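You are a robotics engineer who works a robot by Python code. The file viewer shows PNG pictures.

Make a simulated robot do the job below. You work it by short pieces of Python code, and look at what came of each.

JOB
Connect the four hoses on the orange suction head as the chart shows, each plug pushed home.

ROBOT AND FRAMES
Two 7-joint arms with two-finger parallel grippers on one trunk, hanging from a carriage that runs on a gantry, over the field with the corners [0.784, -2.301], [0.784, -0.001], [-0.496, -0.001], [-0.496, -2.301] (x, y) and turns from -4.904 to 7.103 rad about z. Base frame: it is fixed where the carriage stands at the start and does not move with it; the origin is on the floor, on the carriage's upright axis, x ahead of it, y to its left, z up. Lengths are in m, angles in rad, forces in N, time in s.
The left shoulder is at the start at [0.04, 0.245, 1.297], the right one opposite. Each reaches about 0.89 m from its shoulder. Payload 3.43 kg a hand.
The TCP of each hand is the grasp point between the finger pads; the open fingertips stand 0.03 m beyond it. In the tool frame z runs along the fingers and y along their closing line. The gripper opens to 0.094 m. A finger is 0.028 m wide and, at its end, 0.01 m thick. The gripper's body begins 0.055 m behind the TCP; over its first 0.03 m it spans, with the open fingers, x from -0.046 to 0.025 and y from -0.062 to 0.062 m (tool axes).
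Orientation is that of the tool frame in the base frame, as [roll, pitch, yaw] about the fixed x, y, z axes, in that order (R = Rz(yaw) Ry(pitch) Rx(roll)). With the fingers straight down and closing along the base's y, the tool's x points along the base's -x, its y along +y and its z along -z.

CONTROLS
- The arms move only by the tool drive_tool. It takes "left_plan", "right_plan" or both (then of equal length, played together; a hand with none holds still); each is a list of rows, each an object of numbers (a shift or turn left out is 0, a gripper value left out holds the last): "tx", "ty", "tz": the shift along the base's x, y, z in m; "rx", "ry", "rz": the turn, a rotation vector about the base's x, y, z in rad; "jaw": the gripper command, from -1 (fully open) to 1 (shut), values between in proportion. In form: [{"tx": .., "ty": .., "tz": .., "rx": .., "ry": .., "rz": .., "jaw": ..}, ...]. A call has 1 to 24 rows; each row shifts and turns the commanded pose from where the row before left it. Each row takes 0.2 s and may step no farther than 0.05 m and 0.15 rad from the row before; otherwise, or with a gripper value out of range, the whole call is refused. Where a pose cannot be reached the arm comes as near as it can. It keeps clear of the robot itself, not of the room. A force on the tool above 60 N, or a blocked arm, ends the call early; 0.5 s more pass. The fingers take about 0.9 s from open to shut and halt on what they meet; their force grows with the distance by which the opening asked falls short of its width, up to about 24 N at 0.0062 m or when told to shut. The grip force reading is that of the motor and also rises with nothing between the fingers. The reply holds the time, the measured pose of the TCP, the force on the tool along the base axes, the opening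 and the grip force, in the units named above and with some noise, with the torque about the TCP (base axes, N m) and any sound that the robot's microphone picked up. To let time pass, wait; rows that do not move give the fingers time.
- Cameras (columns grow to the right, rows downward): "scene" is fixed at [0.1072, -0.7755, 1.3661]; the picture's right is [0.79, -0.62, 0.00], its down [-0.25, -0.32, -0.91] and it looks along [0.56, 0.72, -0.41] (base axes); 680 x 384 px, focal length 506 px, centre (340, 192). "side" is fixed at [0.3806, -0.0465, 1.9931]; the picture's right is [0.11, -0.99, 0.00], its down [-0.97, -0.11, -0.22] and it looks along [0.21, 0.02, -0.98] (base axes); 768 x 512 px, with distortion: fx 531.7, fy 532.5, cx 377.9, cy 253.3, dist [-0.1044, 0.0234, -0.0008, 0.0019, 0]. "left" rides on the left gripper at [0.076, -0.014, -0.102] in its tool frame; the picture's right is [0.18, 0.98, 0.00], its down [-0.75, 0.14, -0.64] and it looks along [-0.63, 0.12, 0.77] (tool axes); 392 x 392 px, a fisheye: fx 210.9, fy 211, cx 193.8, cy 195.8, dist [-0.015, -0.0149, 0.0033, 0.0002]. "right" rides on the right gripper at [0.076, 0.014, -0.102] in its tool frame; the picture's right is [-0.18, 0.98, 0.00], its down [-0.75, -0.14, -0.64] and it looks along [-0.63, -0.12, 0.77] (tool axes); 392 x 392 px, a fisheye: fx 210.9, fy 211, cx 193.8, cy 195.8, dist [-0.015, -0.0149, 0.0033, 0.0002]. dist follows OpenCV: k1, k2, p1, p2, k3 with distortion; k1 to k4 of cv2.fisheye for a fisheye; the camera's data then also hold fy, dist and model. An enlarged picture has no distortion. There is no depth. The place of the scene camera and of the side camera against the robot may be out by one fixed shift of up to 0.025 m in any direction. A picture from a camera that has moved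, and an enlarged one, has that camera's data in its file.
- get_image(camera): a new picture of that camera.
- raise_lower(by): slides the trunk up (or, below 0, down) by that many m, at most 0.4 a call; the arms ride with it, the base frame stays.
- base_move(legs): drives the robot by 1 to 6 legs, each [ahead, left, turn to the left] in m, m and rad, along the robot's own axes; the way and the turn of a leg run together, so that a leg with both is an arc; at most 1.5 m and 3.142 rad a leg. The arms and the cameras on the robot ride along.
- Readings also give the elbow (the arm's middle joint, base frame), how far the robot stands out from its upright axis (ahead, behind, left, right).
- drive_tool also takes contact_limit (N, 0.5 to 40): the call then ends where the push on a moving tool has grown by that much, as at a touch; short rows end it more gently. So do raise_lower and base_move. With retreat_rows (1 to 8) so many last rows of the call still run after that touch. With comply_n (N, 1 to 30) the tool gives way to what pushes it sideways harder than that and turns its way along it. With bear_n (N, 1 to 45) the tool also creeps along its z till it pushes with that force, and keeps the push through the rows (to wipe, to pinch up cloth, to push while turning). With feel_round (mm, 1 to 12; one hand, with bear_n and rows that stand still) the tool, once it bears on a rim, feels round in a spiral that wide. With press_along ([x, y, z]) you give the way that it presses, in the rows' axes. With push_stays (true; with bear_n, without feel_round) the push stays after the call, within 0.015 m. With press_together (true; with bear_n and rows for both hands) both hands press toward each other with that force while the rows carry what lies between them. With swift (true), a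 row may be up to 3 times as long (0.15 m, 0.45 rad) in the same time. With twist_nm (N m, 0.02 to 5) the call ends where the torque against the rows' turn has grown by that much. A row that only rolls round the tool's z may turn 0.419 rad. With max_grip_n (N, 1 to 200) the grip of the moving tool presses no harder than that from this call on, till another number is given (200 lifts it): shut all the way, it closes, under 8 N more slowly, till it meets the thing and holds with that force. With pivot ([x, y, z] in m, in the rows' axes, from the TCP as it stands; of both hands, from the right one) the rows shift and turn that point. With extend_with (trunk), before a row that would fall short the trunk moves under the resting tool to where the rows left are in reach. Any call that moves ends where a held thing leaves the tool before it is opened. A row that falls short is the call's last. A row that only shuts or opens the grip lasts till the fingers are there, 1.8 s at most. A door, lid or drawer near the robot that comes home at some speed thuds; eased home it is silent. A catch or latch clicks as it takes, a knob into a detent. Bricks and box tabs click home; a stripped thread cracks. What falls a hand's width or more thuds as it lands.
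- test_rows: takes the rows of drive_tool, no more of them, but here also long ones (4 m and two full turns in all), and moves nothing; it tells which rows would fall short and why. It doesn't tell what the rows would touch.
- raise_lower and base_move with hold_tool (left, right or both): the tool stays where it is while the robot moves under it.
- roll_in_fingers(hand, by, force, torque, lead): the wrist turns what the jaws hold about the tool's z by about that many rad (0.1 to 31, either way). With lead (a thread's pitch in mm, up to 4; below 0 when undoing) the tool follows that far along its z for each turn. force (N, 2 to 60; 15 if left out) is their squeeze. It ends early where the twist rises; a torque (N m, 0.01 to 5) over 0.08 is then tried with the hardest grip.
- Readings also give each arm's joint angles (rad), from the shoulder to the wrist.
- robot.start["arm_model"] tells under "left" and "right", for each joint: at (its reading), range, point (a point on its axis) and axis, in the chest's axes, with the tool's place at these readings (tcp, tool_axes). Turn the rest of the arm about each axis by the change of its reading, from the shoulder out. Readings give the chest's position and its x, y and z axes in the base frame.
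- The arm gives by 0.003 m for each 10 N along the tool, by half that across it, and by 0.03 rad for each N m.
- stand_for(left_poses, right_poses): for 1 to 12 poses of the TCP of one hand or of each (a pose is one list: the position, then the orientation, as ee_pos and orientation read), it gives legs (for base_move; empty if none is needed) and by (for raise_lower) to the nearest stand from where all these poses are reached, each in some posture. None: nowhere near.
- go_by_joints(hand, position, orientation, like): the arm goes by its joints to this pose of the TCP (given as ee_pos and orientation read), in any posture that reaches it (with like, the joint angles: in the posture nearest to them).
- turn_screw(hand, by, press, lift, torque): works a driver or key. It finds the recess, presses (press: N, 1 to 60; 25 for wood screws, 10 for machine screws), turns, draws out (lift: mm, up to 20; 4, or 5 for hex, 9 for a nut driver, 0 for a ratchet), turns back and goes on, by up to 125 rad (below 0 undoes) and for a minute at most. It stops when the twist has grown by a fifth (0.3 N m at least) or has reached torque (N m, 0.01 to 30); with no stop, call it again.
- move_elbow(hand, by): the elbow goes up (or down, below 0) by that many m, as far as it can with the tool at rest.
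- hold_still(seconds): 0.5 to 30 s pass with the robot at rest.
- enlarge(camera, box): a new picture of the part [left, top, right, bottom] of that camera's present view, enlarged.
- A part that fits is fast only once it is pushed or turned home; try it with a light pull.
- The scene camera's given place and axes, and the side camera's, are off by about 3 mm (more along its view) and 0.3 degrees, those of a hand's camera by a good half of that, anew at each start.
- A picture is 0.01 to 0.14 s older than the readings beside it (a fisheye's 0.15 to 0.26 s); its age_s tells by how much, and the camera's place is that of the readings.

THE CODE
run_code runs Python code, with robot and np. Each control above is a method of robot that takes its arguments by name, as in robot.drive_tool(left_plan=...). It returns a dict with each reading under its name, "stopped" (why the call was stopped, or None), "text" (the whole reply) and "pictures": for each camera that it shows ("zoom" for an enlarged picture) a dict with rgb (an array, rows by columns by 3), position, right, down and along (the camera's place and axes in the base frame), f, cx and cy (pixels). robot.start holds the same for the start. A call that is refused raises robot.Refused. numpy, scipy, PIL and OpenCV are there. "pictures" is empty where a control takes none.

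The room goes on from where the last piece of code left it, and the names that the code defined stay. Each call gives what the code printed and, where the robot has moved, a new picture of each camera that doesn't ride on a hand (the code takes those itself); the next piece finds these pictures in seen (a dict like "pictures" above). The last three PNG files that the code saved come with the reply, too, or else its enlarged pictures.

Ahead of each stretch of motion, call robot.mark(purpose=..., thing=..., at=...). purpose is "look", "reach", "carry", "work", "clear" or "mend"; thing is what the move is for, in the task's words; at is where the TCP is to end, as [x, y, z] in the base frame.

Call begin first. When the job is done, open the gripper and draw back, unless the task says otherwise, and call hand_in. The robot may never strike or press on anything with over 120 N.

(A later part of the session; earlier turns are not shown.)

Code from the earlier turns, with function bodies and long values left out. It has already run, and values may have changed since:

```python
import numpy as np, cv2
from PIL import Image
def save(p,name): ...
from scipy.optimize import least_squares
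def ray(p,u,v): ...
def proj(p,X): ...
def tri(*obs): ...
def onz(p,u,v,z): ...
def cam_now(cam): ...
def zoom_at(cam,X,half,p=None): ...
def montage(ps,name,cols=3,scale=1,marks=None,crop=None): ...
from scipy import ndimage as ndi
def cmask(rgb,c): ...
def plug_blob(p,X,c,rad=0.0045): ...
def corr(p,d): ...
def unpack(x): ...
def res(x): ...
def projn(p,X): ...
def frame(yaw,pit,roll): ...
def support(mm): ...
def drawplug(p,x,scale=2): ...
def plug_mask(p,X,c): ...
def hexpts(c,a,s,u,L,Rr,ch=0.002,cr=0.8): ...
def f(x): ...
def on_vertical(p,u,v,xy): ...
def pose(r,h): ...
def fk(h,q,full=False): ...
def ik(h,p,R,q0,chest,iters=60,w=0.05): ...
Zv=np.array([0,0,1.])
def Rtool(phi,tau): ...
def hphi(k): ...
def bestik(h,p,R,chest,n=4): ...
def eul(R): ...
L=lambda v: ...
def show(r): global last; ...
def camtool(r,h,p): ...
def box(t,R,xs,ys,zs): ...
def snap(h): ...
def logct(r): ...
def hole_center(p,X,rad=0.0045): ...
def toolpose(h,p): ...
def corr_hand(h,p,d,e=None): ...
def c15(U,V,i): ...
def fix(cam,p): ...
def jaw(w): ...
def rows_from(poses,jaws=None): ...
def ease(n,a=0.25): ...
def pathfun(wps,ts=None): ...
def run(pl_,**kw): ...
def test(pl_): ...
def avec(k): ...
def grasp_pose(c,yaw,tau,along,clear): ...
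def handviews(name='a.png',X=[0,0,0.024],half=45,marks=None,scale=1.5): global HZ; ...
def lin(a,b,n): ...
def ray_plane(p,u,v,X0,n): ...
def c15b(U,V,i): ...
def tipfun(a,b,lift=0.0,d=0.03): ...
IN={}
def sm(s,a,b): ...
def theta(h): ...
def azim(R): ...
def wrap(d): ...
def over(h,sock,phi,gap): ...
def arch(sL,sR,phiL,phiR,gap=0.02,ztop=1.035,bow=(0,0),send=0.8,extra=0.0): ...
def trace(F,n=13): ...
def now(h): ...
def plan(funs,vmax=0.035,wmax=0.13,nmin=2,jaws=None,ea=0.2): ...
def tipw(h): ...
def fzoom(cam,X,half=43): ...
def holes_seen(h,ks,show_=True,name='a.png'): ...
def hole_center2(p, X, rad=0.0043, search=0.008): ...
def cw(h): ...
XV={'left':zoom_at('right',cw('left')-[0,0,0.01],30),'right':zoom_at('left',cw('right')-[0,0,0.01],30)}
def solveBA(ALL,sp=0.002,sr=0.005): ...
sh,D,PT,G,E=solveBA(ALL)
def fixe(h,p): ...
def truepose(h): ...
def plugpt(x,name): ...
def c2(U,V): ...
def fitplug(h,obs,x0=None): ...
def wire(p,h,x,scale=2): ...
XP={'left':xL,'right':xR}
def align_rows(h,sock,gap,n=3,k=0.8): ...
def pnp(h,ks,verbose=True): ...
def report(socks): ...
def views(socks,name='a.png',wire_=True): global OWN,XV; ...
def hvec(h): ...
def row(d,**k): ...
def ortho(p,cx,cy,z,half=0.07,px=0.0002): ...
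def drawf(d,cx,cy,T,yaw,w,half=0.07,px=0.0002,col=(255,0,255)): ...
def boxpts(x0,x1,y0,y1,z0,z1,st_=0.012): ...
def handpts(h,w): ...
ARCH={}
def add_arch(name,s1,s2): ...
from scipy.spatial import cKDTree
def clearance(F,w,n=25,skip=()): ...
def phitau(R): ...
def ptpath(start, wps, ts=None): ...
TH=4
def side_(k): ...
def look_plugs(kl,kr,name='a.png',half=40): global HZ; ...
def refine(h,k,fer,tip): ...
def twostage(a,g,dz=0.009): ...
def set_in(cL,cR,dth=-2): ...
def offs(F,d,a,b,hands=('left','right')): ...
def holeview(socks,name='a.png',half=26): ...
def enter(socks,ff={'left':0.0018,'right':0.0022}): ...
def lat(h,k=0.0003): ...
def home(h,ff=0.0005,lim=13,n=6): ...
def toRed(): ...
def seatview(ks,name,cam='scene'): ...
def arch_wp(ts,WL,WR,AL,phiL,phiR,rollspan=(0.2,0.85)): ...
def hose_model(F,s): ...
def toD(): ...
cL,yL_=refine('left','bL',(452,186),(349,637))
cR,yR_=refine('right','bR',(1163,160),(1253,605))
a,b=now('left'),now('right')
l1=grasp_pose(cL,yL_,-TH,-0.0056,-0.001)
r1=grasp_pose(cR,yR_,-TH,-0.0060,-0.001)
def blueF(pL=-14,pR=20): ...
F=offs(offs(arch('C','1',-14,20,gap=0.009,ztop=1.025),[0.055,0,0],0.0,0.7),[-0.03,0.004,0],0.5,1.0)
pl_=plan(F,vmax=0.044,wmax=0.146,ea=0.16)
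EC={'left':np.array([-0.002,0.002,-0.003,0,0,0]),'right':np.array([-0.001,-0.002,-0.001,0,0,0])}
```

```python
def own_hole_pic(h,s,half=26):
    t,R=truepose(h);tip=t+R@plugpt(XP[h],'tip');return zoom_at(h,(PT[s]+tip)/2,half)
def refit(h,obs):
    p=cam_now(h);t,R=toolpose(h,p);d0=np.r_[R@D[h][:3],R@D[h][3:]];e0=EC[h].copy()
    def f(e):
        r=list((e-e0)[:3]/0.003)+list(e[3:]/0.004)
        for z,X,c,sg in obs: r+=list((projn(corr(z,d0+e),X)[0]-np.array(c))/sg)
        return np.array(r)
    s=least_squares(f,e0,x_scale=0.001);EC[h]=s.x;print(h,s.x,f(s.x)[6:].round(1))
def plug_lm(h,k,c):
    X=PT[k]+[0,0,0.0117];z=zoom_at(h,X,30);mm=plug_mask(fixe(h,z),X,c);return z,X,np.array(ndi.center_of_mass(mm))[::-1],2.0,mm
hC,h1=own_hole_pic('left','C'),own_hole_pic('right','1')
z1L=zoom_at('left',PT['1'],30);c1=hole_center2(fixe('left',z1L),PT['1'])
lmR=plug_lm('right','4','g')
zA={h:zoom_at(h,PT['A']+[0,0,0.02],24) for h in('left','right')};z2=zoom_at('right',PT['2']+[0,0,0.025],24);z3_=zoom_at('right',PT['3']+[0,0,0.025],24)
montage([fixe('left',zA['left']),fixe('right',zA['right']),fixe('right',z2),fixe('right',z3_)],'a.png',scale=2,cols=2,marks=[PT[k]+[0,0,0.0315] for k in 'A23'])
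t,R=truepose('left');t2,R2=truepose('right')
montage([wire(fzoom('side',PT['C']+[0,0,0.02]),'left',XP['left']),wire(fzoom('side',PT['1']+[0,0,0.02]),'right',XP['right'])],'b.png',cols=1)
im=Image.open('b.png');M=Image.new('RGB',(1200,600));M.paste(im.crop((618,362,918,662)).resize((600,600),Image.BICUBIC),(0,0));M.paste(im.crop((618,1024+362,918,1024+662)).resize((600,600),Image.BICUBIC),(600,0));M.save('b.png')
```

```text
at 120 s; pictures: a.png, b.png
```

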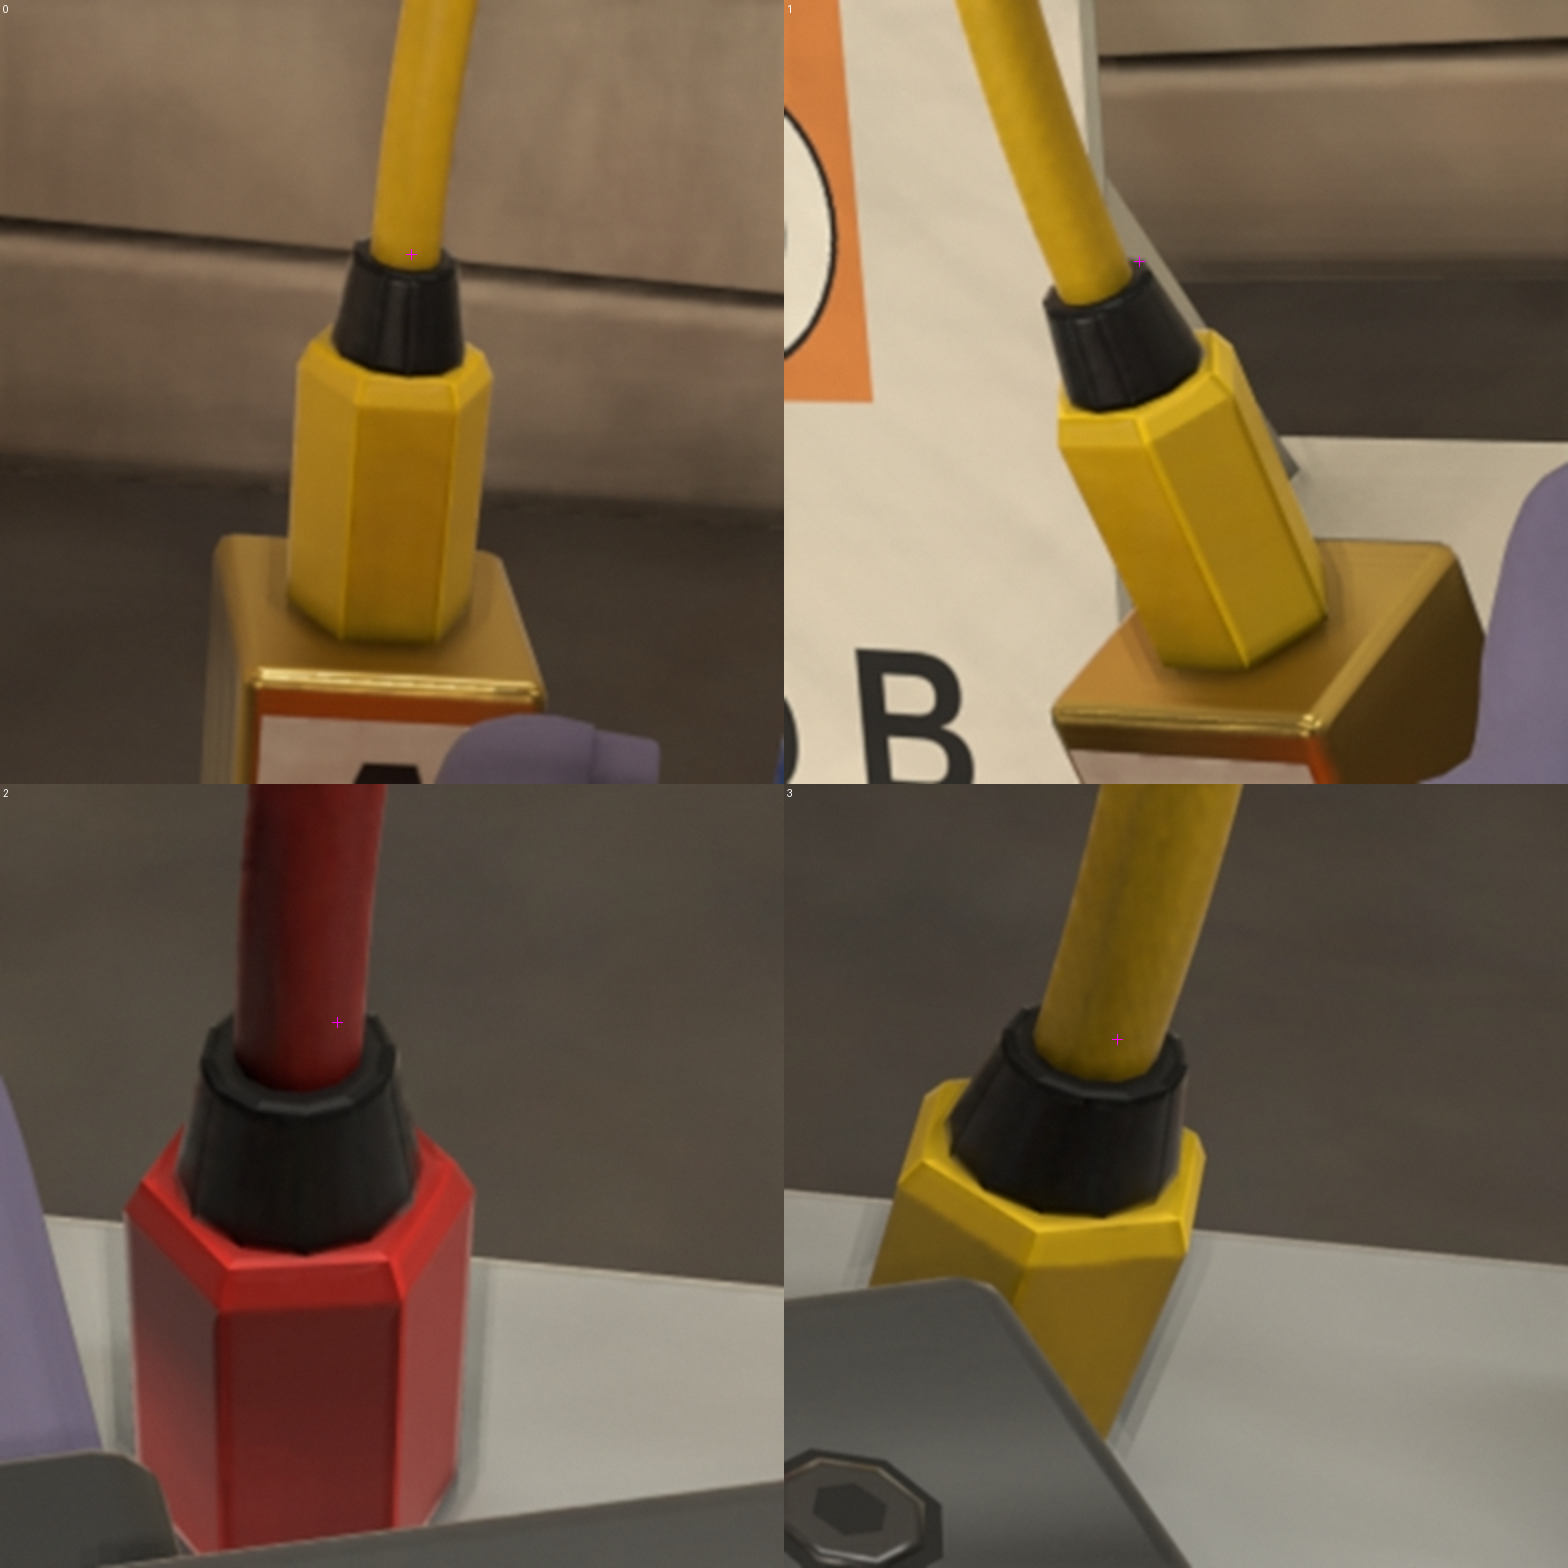

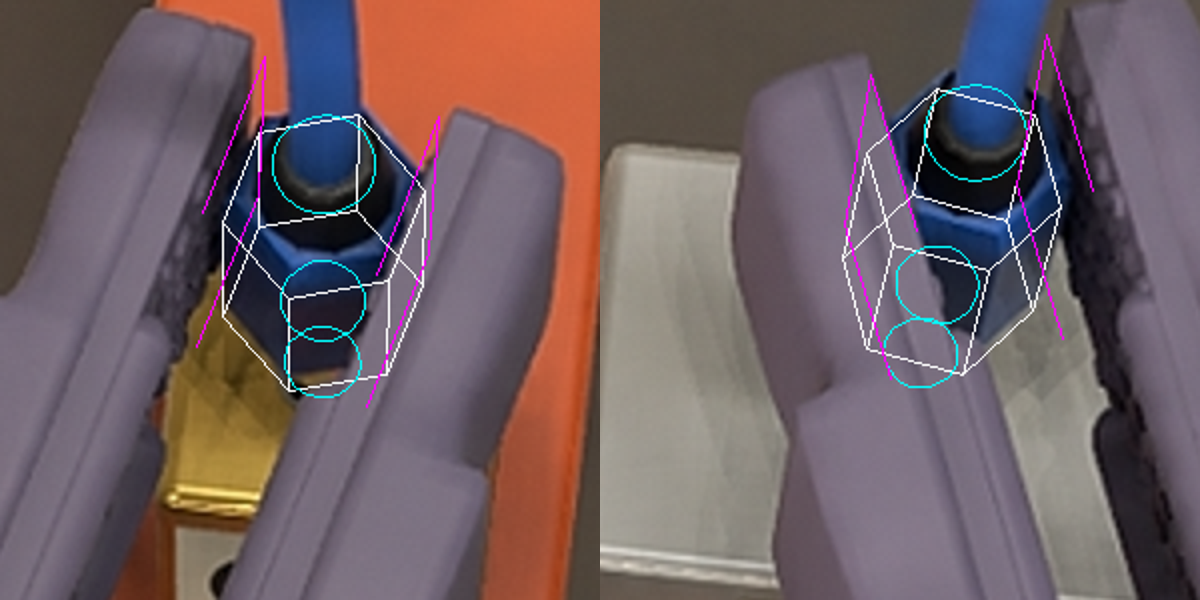

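```python
up=np.array([0,0,0.0315])
refit('left',[(hC,PT['C'],c2(383,396),2),(z1L,PT['1'],c1,1),(zA['left'],PT['A']+up,c2(406,258),2)])
refit('right',[(h1,PT['1'],c2(1129,402),2),(lmR[0],lmR[1],lmR[2],3),(zA['right'],PT['A']+up,c2(1095,287),2),(z2,PT['2']+up,c2(298,1054),2.5),(z3_,PT['3']+up,c2(1095,1048),2.5)])
XP['left'][2]+=0.0004
report({'left':'C','right':'1'})
montage([wire(fixe('right',XV['left']),'left',XP['left']),wire(fixe('left',XV['right']),'right',XP['right'])],'b.png')
rl,tl=align_rows('left','C',0.0018,n=2,k=0.5);rr_,tr=align_rows('right','1',0.0018,n=2,k=0.5)
robot.mark(purpose='work',thing='blue plugs into sockets C and 1',at=L(tl-[0,0,0.016]))
r=run({'left':rl,'right':rr_},contact_limit=4)
report({'left':'C','right':'1'});holeview({'left':'C','right':'1'},'a.png')
montage([zoom_at('left',PT['1']+[0,0,0.004],14)],'c.png',scale=2)
```

```text
left [-0.0021 -0.0004 -0.0018  0.0015 -0.0004 -0.0033] [-0.3 -0.1  0.1  0.2  0.4 -0.1]
right [ 0.001  -0.0027 -0.0008  0.0019  0.0009 -0.008 ] [-1.9  0.5  0.8 -2.7  1.5 -0.5  0.8 -0.8 -0.4  1.9]
left tip-socket [-0.0017  0.0009  0.0082] axis [ 0.0041  0.0011 -1.    ]
right tip-socket [ 0.0018 -0.0022  0.0071] axis [ 0.0024  0.0021 -1.    ]
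t 120.6 stopped None
left [ 0.7175 -0.006   0.9991] phi -13.8 tau 86.6 yz 0.001 w 0.0156 g 23.6 F [-0.5, 0.0, -0.1] T [-0.02, 0.0, -0.02] q [ 0.9   0.86 -1.91  2.    1.16 -0.56 -2.42]
right [ 0.7808 -0.1092  1.0025] phi 20.1 tau 86.6 yz 0.000 w 0.0156 g 24.2 F [-0.3, -0.6, -0.9] T [0.01, 0.03, 0.01] q [ 0.84  0.31 -1.66  1.59  0.91 -0.65 -2.43]
["left joints allow a turn about the tool's z of: [0.698, -5.585]", "right joints allow a turn about the tool's z of: [4.189, -1.396]"]
left tip-socket [ 0.0015 -0.002   0.0028] axis [ 0.0041 -0.0001 -1.    ]
right tip-socket [0.     0.0024 0.0022] axis [ 0.0025  0.0028 -1.    ]
at 121 s; pictures: scene, side, b.png, a.png, c.png
```

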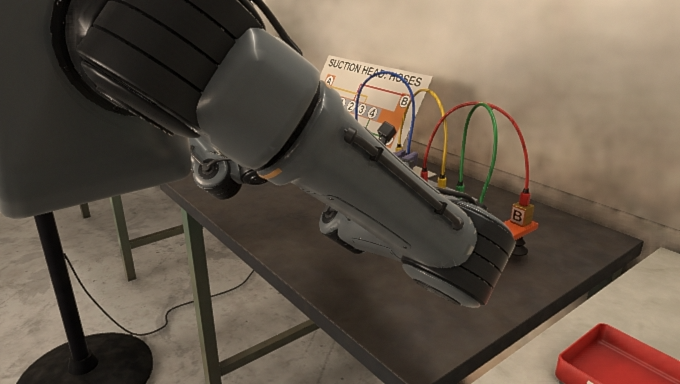

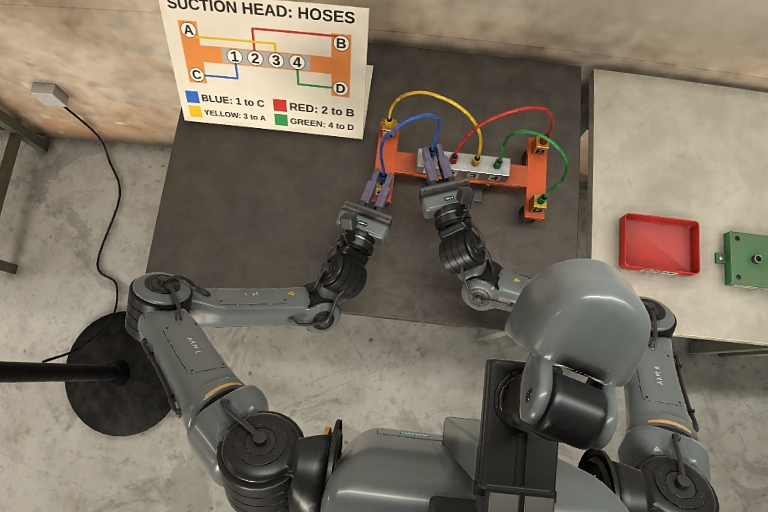

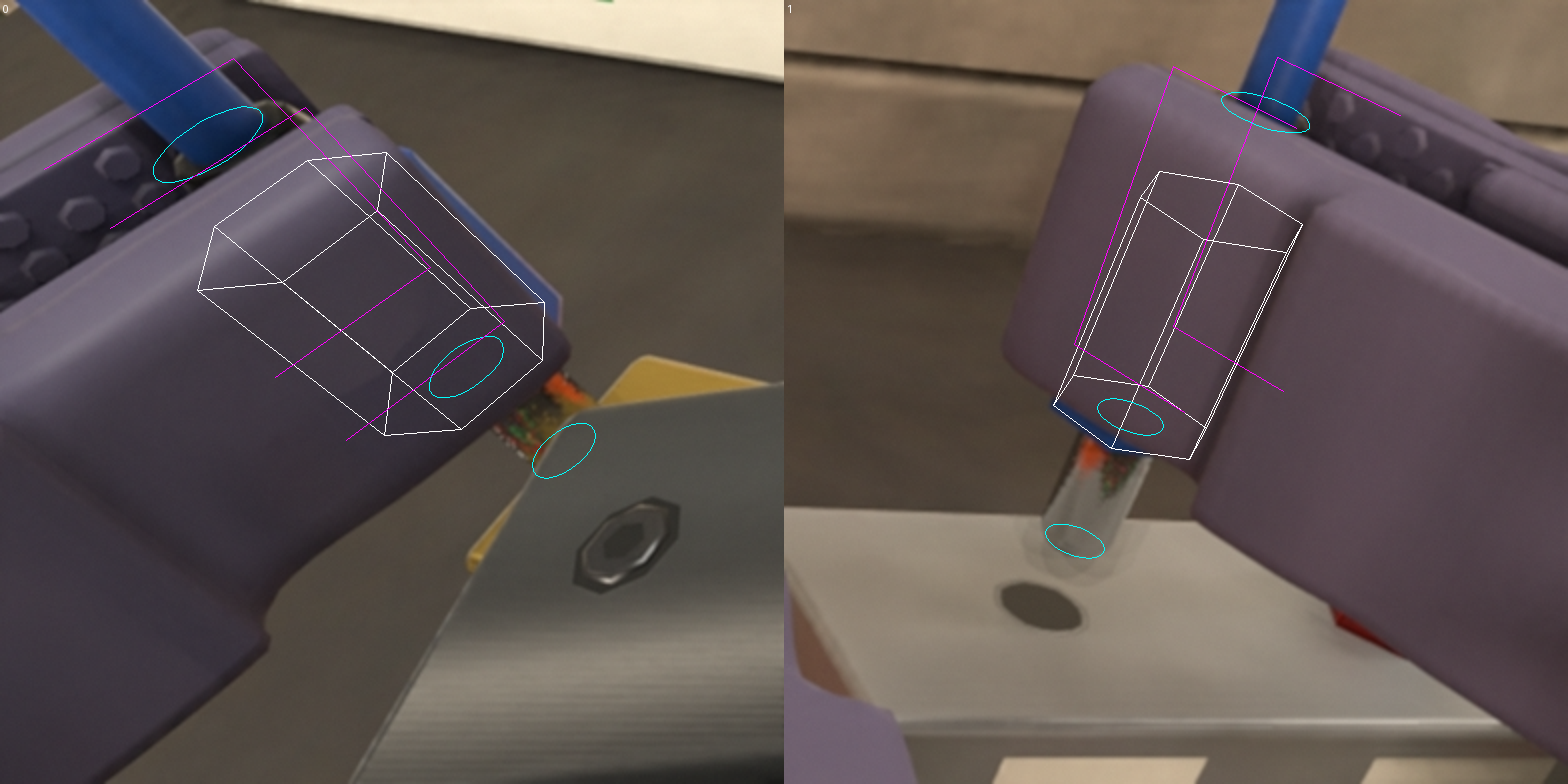

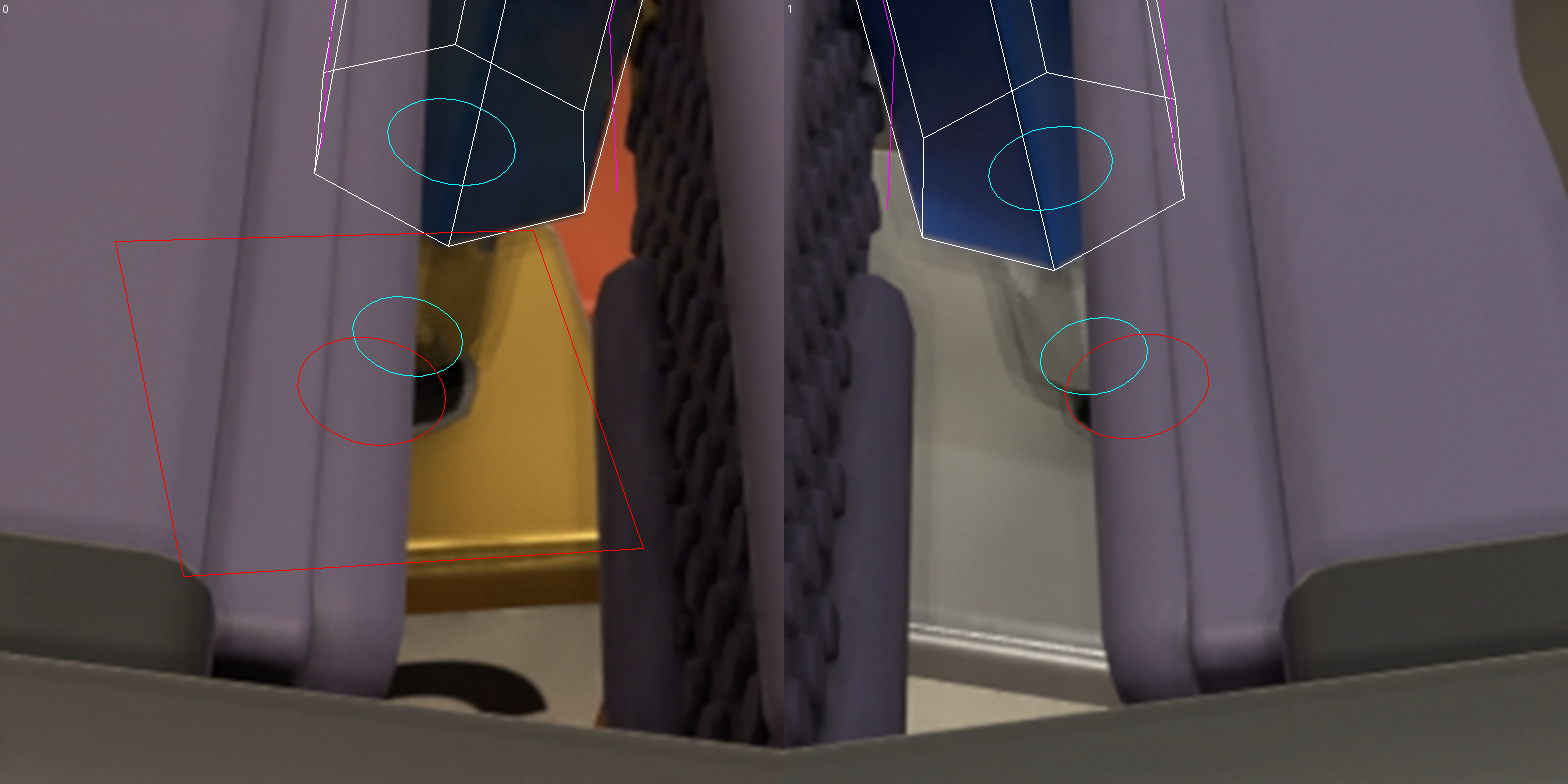

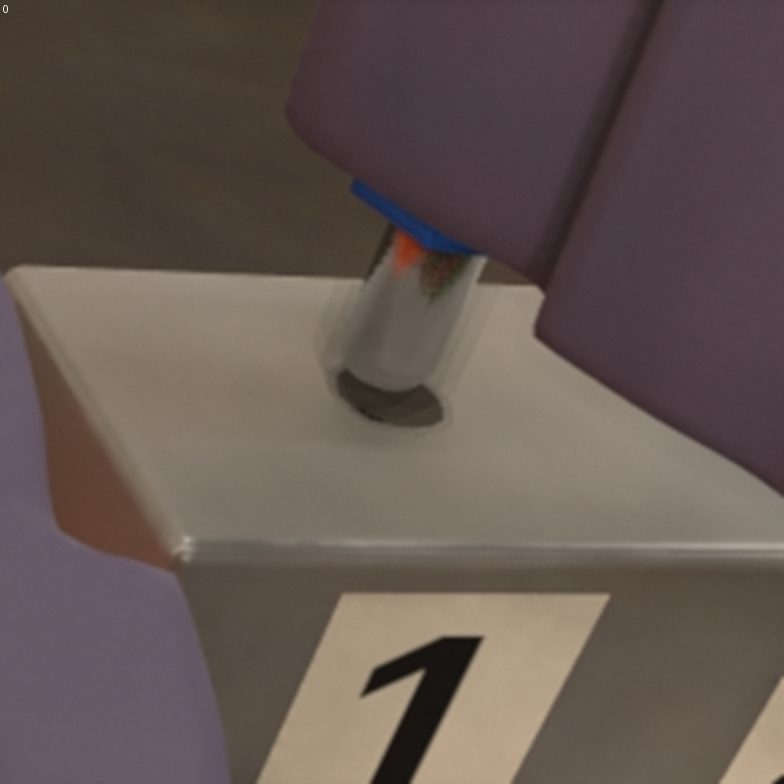

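```python
hC=own_hole_pic('left','C');z1L=zoom_at('left',PT['1']+[0,0,0.004],14);zA_=zoom_at('left',PT['A']+[0,0,0.02],24)
# follow the landmark on A from the previous picture by template matching
def track(zold,uv,znew,r=40):
    u,v=int(round(uv[0])),int(round(uv[1]));T=zold['rgb'][v-r//2:v+2*r,u-r:u+r].astype(np.float32)
    sc=cv2.matchTemplate(znew['rgb'].astype(np.float32),T,cv2.TM_CCOEFF_NORMED);j,i=np.unravel_index(sc.argmax(),sc.shape);print('match',sc.max())
    return i+r+uv[0]-u,j+r//2+uv[1]-v
refit('left',[(hC,PT['C'],c2(395,372),2),(z1L,PT['1'],c2(390,398),1.2),(zA_,PT['A']+up,track(zA['left'],c2(406,258),zA_),2)])
report({'left':'C'})
im=Image.fromarray(wire(fzoom('side',PT['C']+[0,0,0.02]),'left',XP['left'])['rgb']).crop((618,362,918,662)).resize((600,600),Image.BICUBIC);im.save('b.png')
```

```text
match 0.9607008
left [-0.0021  0.0006 -0.0037  0.0005 -0.0027 -0.0026] [-0.4  0.6 -0.3 -0.4  1.1 -0.2]
left tip-socket [ 0.0018 -0.001   0.0013] axis [ 0.0064 -0.0011 -1.    ]
at 121 s; pictures: b.png
```

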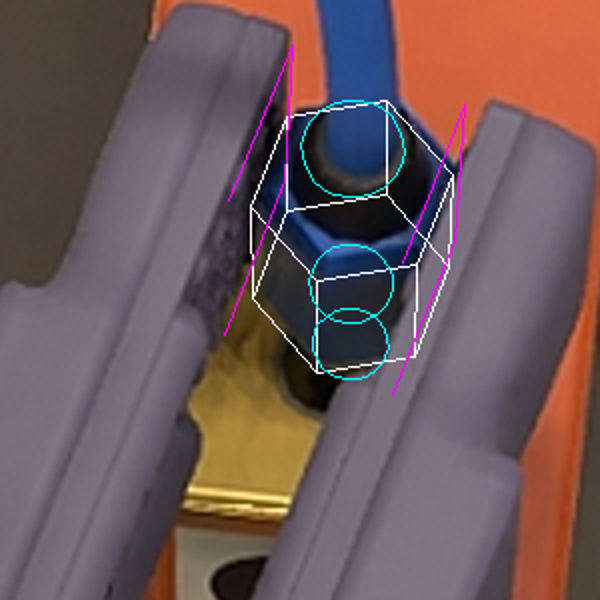

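```python
hl,hr=hvec('left'),hvec('right')
rl=[row([-0.0014,0.0008,0]),row([0,0,-0.0015])]+[row(-0.002*Zv)]*2+[row(-0.002*Zv-0.0004*hl)]*3
rr_=[row([0.0005,-0.0019,-0.0005]),row([0,0,-0.002])]+[row(-0.002*Zv)]*2+[row(-0.002*Zv-0.0004*hr)]*3
r=run({'left':rl,'right':rr_},contact_limit=9)
report({'left':'C','right':'1'});holeview({'left':'C','right':'1'},'a.png')
montage([zoom_at('left',PT['1']+[0,0,0.004],14)],'c.png',scale=1.5)
```

```text
t 122.4 stopped None
left [ 0.7158 -0.0052  0.9901] phi -13.9 tau 86.7 yz 0.002 w 0.0156 g 23.8 F [-4.5, 0.7, 4.0] T [0.01, 0.02, -0.03] q [ 0.9   0.84 -1.93  1.98  1.18 -0.55 -2.4 ]
right [ 0.7805 -0.1122  0.99  ] phi 19.9 tau 87.3 yz -0.001 w 0.0156 g 24.1 F [2.3, 0.2, 3.9] T [0.02, -0.12, 0.01] q [ 0.83  0.3  -1.67  1.56  0.92 -0.62 -2.42]
["left joints allow a turn about the tool's z of: [0.698, -5.585]", "right joints allow a turn about the tool's z of: [4.363, -1.396]"]
left tip-socket [-0.0004  0.0006 -0.0094] axis [ 0.0066 -0.0023 -1.    ]
right tip-socket [-0.0005 -0.0011 -0.0072] axis [ 0.0094  0.0068 -0.9999]
at 122 s; pictures: scene, side, a.png, c.png
```

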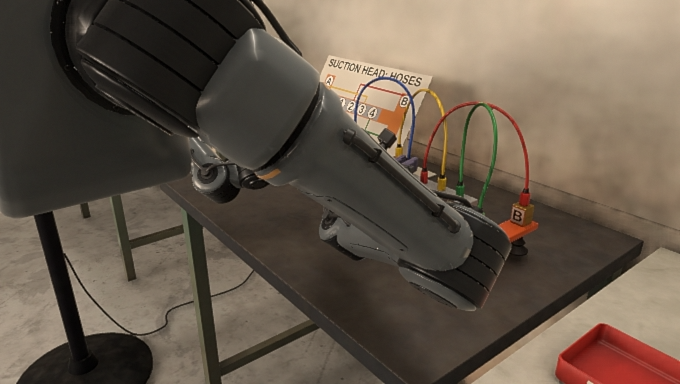

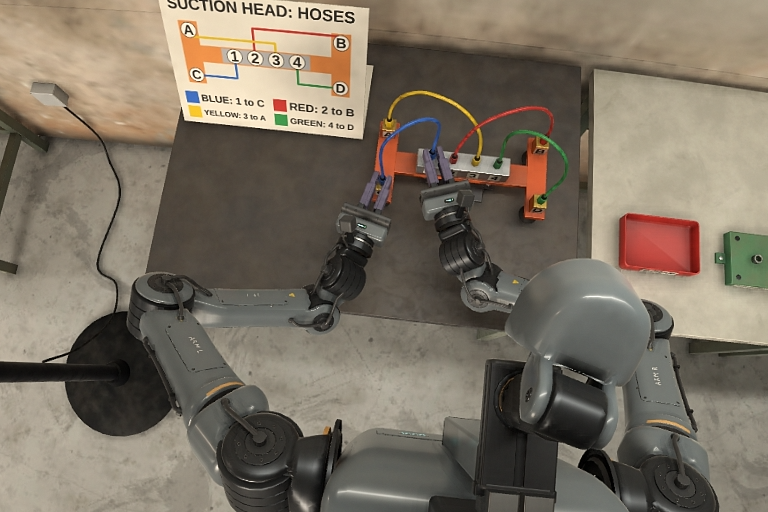

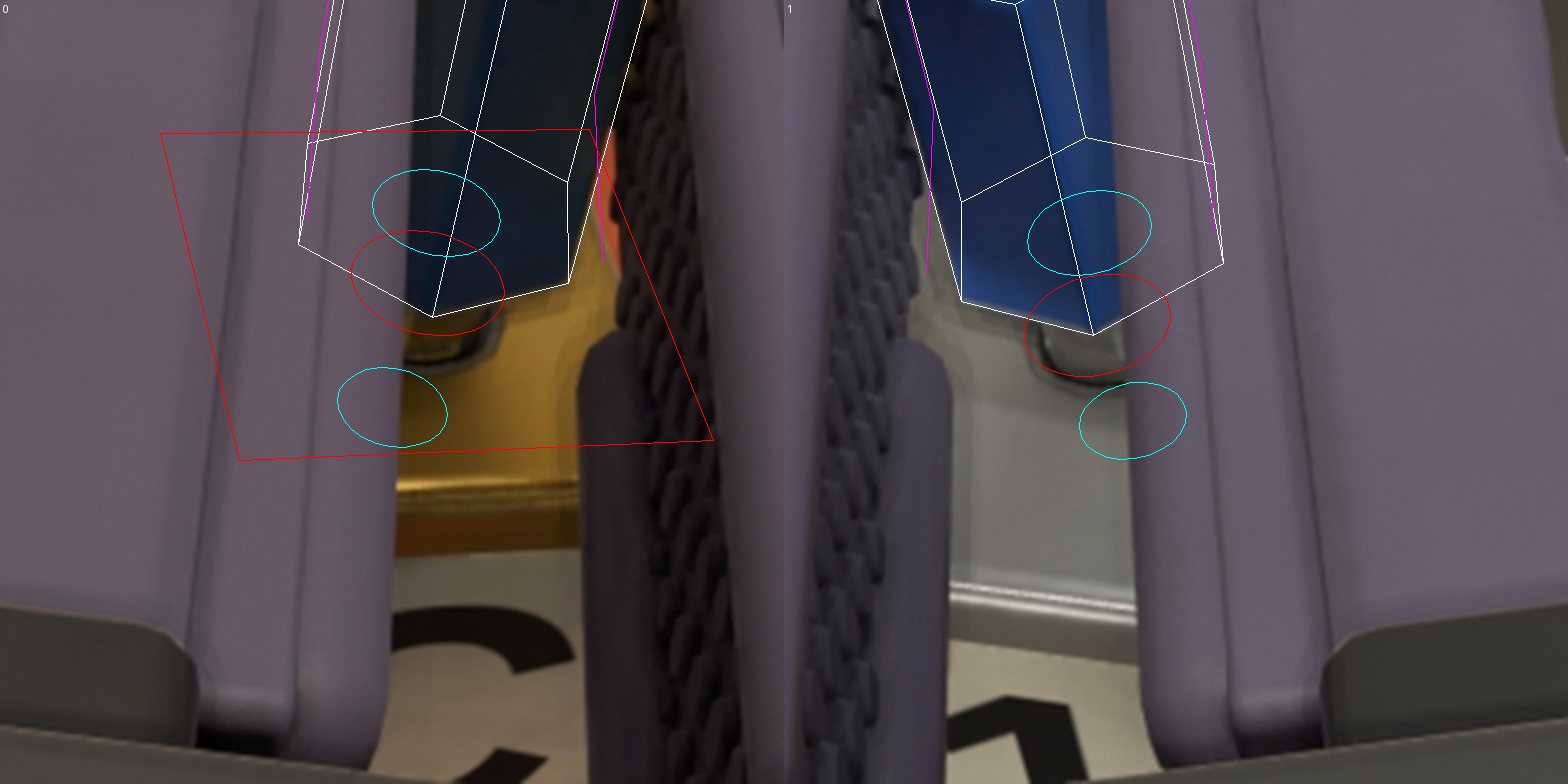

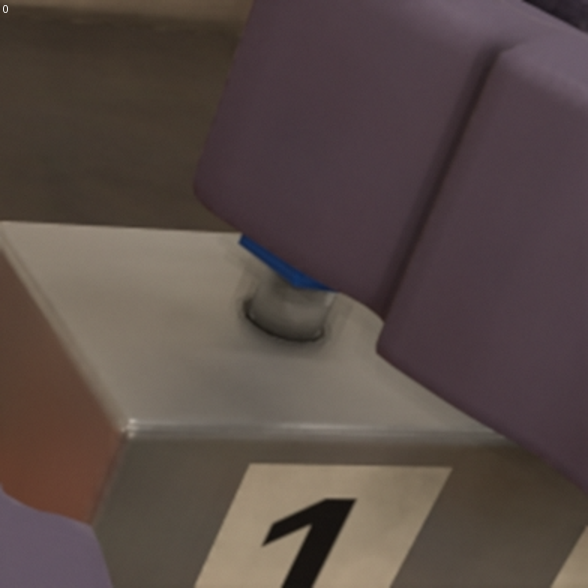

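```python
print(now('left')[0], now('right')[0])
```

```text
[ 0.7164 -0.0053  0.9904] [ 0.7798 -0.1114  0.9904]
at 122 s; pictures: none, as the robot has not moved
```

```python
robot.mark(purpose='work',thing='blue hose plug into C',at=[0.714,-0.005,0.982])
r=home('left',ff=0.0007,lim=22,n=9)
print(r['text'])
```

```text
t 124.8 stopped stopped in row 9 (left hand): the force on the tool changed by as much as was asked; the commanded pose now lies on the row's line, as far along as the tool got
left [ 0.7142 -0.0047  0.9799] phi -14.0 tau 88.6 yz 0.006 w 0.0156 g 23.8 F [3.9, -1.6, -2.9] T [0.0, -0.01, 0.01] q [ 0.86  0.83 -1.93  1.93  1.22 -0.49 -2.4 ]
right [ 0.7806 -0.1121  0.99  ] phi 20.0 tau 86.9 yz 0.002 w 0.0156 g 24.1 F [2.2, -1.1, 0.2] T [-0.02, -0.09, 0.0] q [ 0.83  0.3  -1.67  1.56  0.92 -0.62 -2.42]
["left joints allow a turn about the tool's z of: [0.698, -5.585]", 'heard: snap', "stopped in row 9 (left hand): the force on the tool changed by as much as was asked; the commanded pose now lies on the row's line, as far along as the tool got"]
time: 124.8
left_ee_pos: [0.7142, -0.0047, 0.9799]
left_orientation: [2.898, -1.546, -0.001]
left_ft_force: [3.9, -1.6, -2.9]
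left_ft_torque: [0.0, -0.01, 0.01]
left_width: 0.0156
left_grip_force: 23.8
left_joint angles: [0.859, 0.826, -1.929, 1.932, 1.218, -0.49, -2.405]
left_elbow: [0.4248, 0.3106, 1.1231]
right_ee_pos: [0.7806, -0.1121, 0.99]
right_orientation: [3.113, -1.517, 0.377]
right_ft_force: [2.2, -1.1, 0.2]
right_ft_torque: [-0.02, -0.09, 0.0]
right_width: 0.0156
right_grip_force: 24.1
right_joint angles: [0.829, 0.305, -1.672, 1.559, 0.922, -0.625, -2.424]
right_elbow: [0.4808, -0.4846, 1.0691]
left joints allow a turn about the tool's z of: [0.698, -5.585]
trunk travel left (down, up): [-0.451, 0.33]
robot x, y, heading: [0.202, -0.1694, -0.001]
stands out: [0.616, 0.094, 0.552, 0.386]
chest position: [0.2003, -0.1652, 1.2963]
chest axes: [[1.0, -0.0017, 0.0008], [0.0017, 1.0, -0.0002], [-0.0007, 0.0002, 1.0]]
heard: snap
stopped in row 9 (left hand): the force on the tool changed by as much as was asked; the commanded pose now lies on the row's line, as far along as the tool got
at 125 s; pictures: scene, side
```

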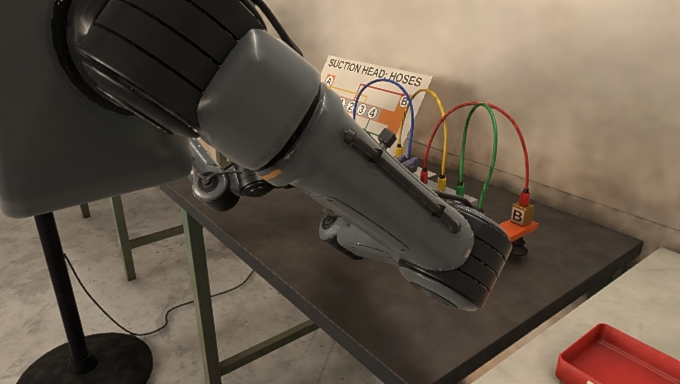

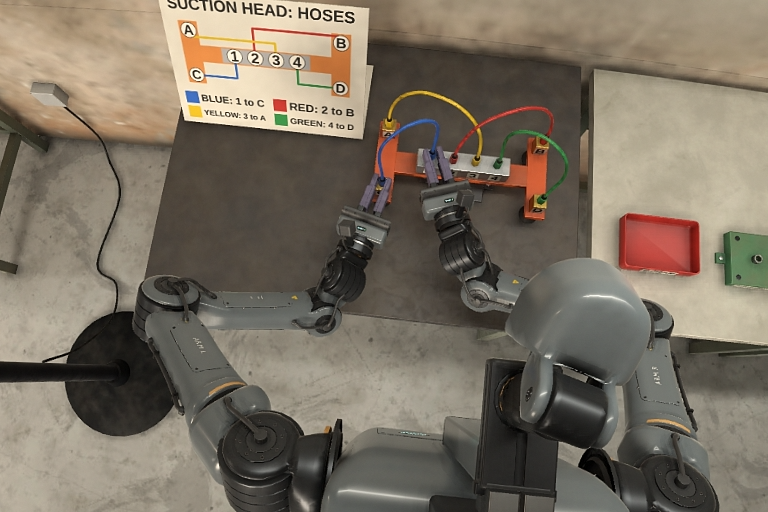

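```python
robot.mark(purpose='work',thing='blue hose plug into 1',at=[0.779,-0.113,0.981])
r=home('right',ff=0.0007,lim=25,n=10)
```

```text
t 127.6 stopped stopped in row 10 (right hand): the force on the tool changed by as much as was asked; the commanded pose now lies on the row's line, as far along as the tool got
left [ 0.7142 -0.0047  0.98  ] phi -14.1 tau 88.6 yz 0.007 w 0.0156 g 24.2 F [3.5, -0.7, -3.9] T [-0.01, 0.02, -0.04] q [ 0.86  0.83 -1.93  1.93  1.22 -0.49 -2.4 ]
right [ 0.7794 -0.1128  0.9788] phi 19.9 tau 89.0 yz -0.005 w 0.0156 g 24.0 F [4.9, 1.9, -0.7] T [-0.03, -0.05, 0.0] q [ 0.8   0.29 -1.69  1.51  0.96 -0.56 -2.42]
["right joints allow a turn about the tool's z of: [4.538, -1.222]", 'heard: snap', "stopped in row 10 (right hand): the force on the tool changed by as much as was asked; the commanded pose now lies on the row's line, as far along as the tool got"]
at 128 s; pictures: scene, side
```

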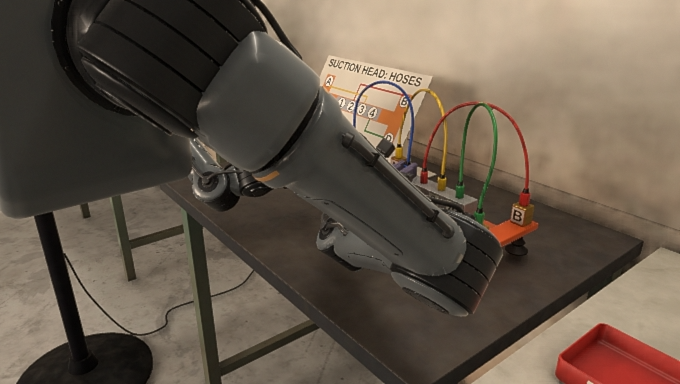

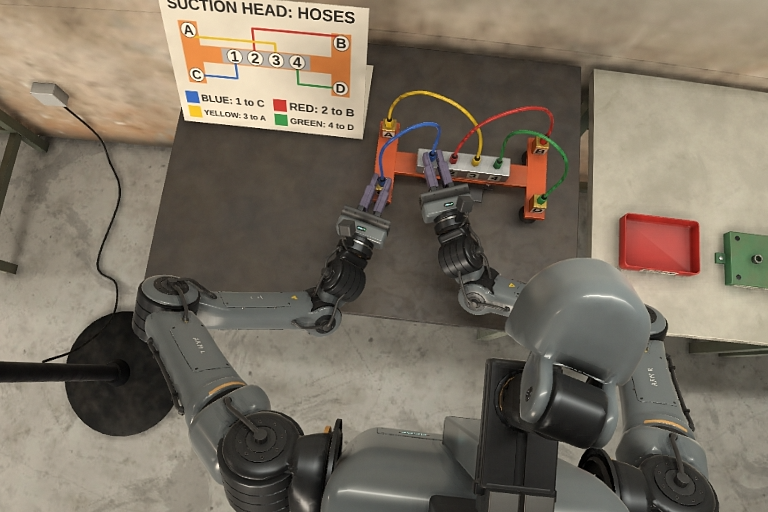

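```python
robot.mark(purpose='work',thing='blue hose plugs, light check pull',at=[0.7794,-0.1128,0.980])
r=run({'right':[row(0.0007*Zv),row(0.0007*Zv),row(0*Zv),row(0*Zv)]})
a=zoom_at('left',PT['C']+[0,0,0.01],36);b=zoom_at('right',PT['1']+[0,0,0.01],36)
montage([a,b],'blue_seat.png',scale=1.5)
```

```text
t 128.4 stopped None
left [ 0.7142 -0.0047  0.98  ] phi -14.0 tau 88.6 yz 0.007 w 0.0156 g 24.4 F [2.5, -2.1, -2.5] T [0.0, -0.01, -0.01] q [ 0.86  0.83 -1.93  1.93  1.22 -0.49 -2.4 ]
right [ 0.7794 -0.1127  0.9789] phi 19.8 tau 88.9 yz -0.004 w 0.0156 g 23.8 F [5.2, 0.8, -2.8] T [0.01, 0.01, 0.0] q [ 0.8   0.29 -1.68  1.51  0.96 -0.56 -2.42]
["right joints allow a turn about the tool's z of: [4.538, -1.222]"]
at 128 s; pictures: scene, side, blue_seat.png
```

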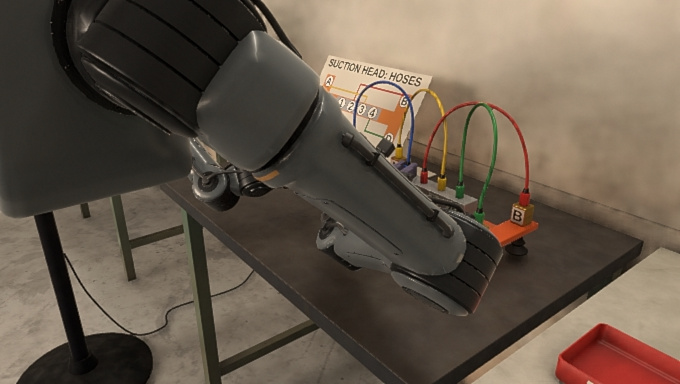

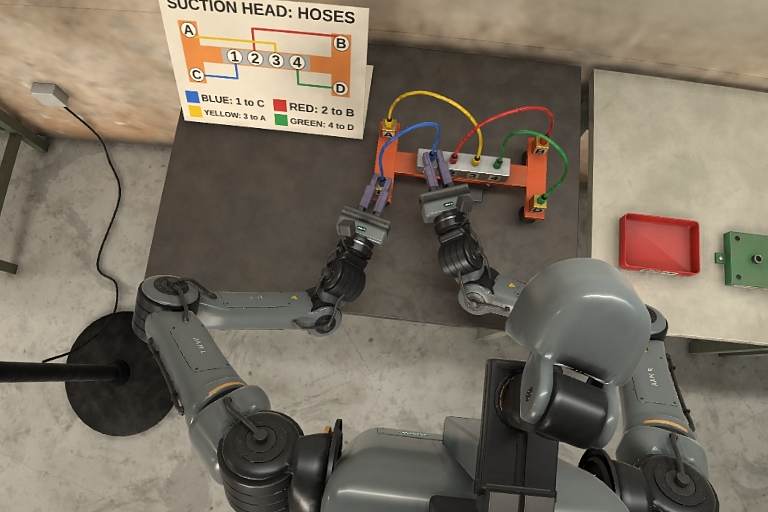

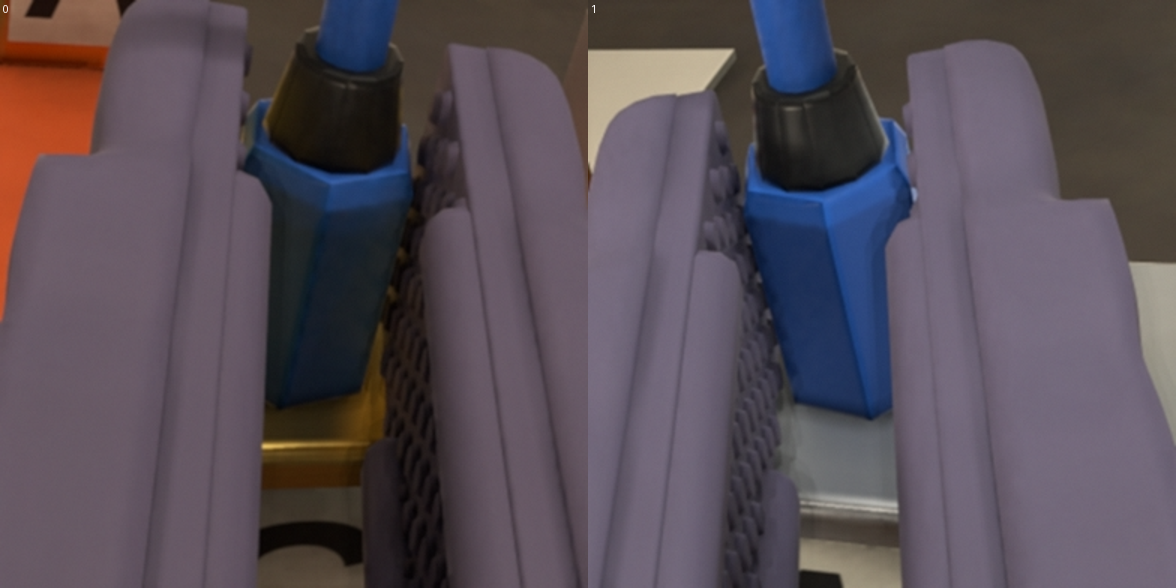

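```python
robot.mark(purpose='clear',thing='blue hose plugs',at=L(now('right')[0]))
r=run({'left':[row(0*Zv,jaw=jaw(0.028))],'right':[row(0*Zv,jaw=jaw(0.028))]})
a=zoom_at('left',PT['C']+[0,0,0.008],36);b=zoom_at('right',PT['1']+[0,0,0.008],36)
montage([a,b],'blue_seat.png',scale=1.5)
add_arch('blue','C','1');print(ARCH.keys())
SL=now('left');SR=now('right')
zl=SL[1][:,2];zr=SR[1][:,2]
F={'left':ptpath(SL,[(SL[0]-0.045*zl+0.003*Zv,-14,88),(SL[0]-0.10*zl+0.03*Zv,-14,86),(np.array([0.56,0.06,1.07]),-10,80)]),
   'right':ptpath(SR,[(SR[0]-0.045*zr+0.003*Zv,20,88),(SR[0]-0.12*zr+0.035*Zv,19,86),(np.array([0.56,-0.25,1.08]),12,80)])}
clearance(F,0.028,25)
for s in np.linspace(0,1,11): print(round(s,1),F['left'](s)[0].round(3),F['right'](s)[0].round(3))
```

```text
t 129.6 stopped None
left [ 0.7134 -0.0044  0.9813] phi -14.0 tau 88.6 yz 0.007 w 0.0276 g 0.1 F [-0.1, 0.3, -0.9] T [-0.01, -0.01, 0.01] q [ 0.86  0.83 -1.93  1.94  1.22 -0.49 -2.4 ]
right [ 0.7786 -0.1127  0.9781] phi 20.0 tau 89.1 yz -0.004 w 0.0274 g 0.2 F [-1.0, -0.5, -0.2] T [0.02, 0.02, -0.02] q [ 0.8   0.29 -1.68  1.5   0.96 -0.56 -2.42]
["left joints allow a turn about the tool's z of: [0.698, -5.585]", "right joints allow a turn about the tool's z of: [4.538, -1.222]"]
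dict_keys(['yellow', 'green', 'red', 'blue'])
{'l:C': (0.007, 0.04), 'l:blue': (0.009, 0.0), 'r:man': (0.001, 0.0), 'r:red': (0.013, 0.0), 'r:blue': (0.008, 0.0)}
0.0 [ 0.715 -0.005  0.982] [ 0.778 -0.112  0.978]
0.1 [ 0.695 -0.     0.983] [ 0.751 -0.122  0.979]
0.2 [0.676 0.005 0.985] [ 0.725 -0.131  0.984]
0.3 [0.658 0.009 0.989] [ 0.7   -0.139  0.995]
0.4 [0.641 0.013 0.998] [ 0.676 -0.148  1.009]
0.5 [0.624 0.017 1.009] [ 0.654 -0.159  1.021]
0.6 [0.609 0.023 1.02 ] [ 0.633 -0.173  1.033]
0.7 [0.596 0.03  1.031] [ 0.613 -0.189  1.045]
0.8 [0.583 0.039 1.043] [ 0.594 -0.207  1.056]
0.9 [0.571 0.049 1.056] [ 0.576 -0.228  1.068]
1.0 [0.56 0.06 1.07] [ 0.56 -0.25  1.08]
at 130 s; pictures: scene, side, blue_seat.png
```

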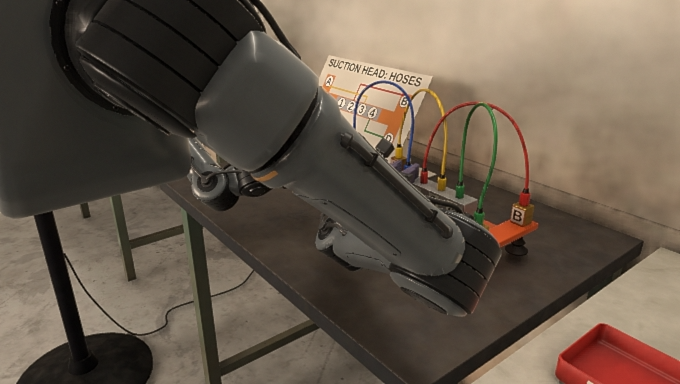

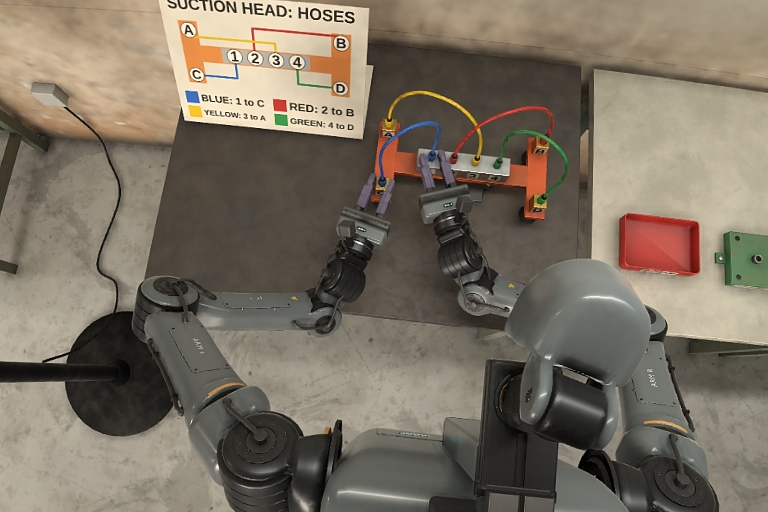

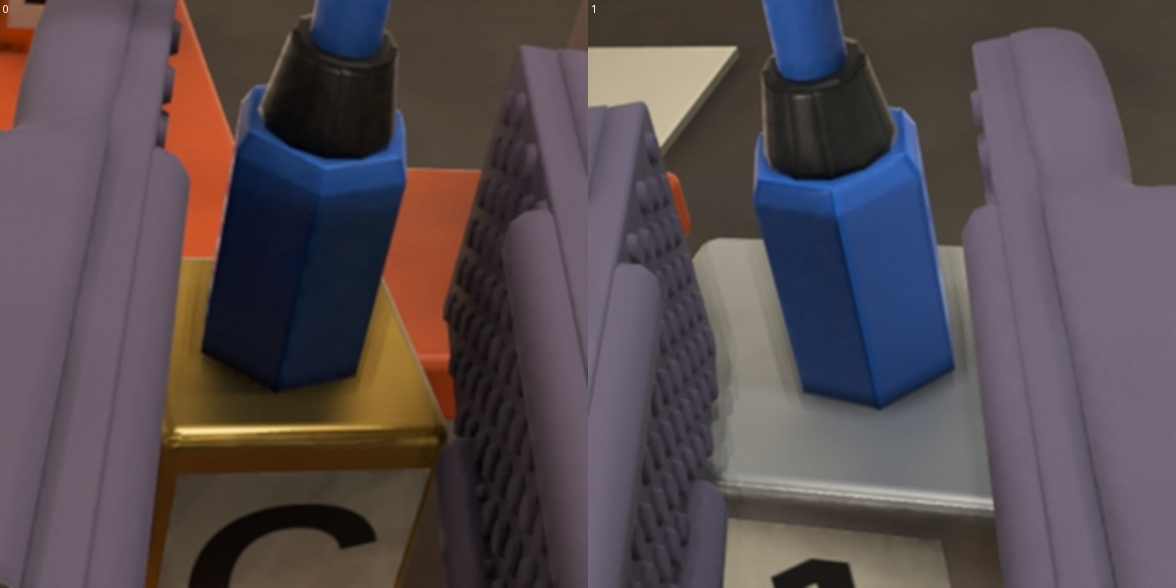

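```python
F={'left':ptpath(SL,[(SL[0]-0.045*zl+0.005*Zv,-14,88),(SL[0]-0.10*zl+0.03*Zv,-14,86),(np.array([0.56,0.06,1.06]),-12,82)]),
   'right':ptpath(SR,[(SR[0]-0.045*zr+0.008*Zv,20,88),(SR[0]-0.12*zr+0.035*Zv,19,86),(np.array([0.56,-0.22,1.06]),15,82)])}
clearance(F,0.028,25)
clearance({h:(lambda s,f=f:f(0.45+0.55*s)) for h,f in F.items()},0.094,15)
jf=lambda s: jaw(0.028) if s<0.5 else -1.0
pl=plan(F,vmax=0.035,wmax=0.13,jaws={'left':jf,'right':jf})
print(len(pl['left']));test(pl)
```

```text
{'l:C': (0.007, 0.0), 'l:blue': (0.009, 0.0), 'r:man': (0.001, 0.0), 'r:red': (0.013, 0.0), 'r:blue': (0.008, 0.0)}
{}
9
9 left hand would fall short: row 8, 9 (row 8: joint 4, 5 at its end (1 is at the shoulder); short by 0.011 m and 0.017 rad; the last pose is in reach with the trunk moved by 0.05 m; with extend_with the robot looks for a place from which the rows are in reach)
right hand would fall short: row 6, 7, 8, 9 (row 6: joint 5, 7 at its end (1 is at the shoulder); short by 0.012 m and 0.017 rad; another posture of the arm reaches the last pose; with extend_with the robot looks for a place from which the rows are in reach)
at 130 s; pictures: scene, side
```

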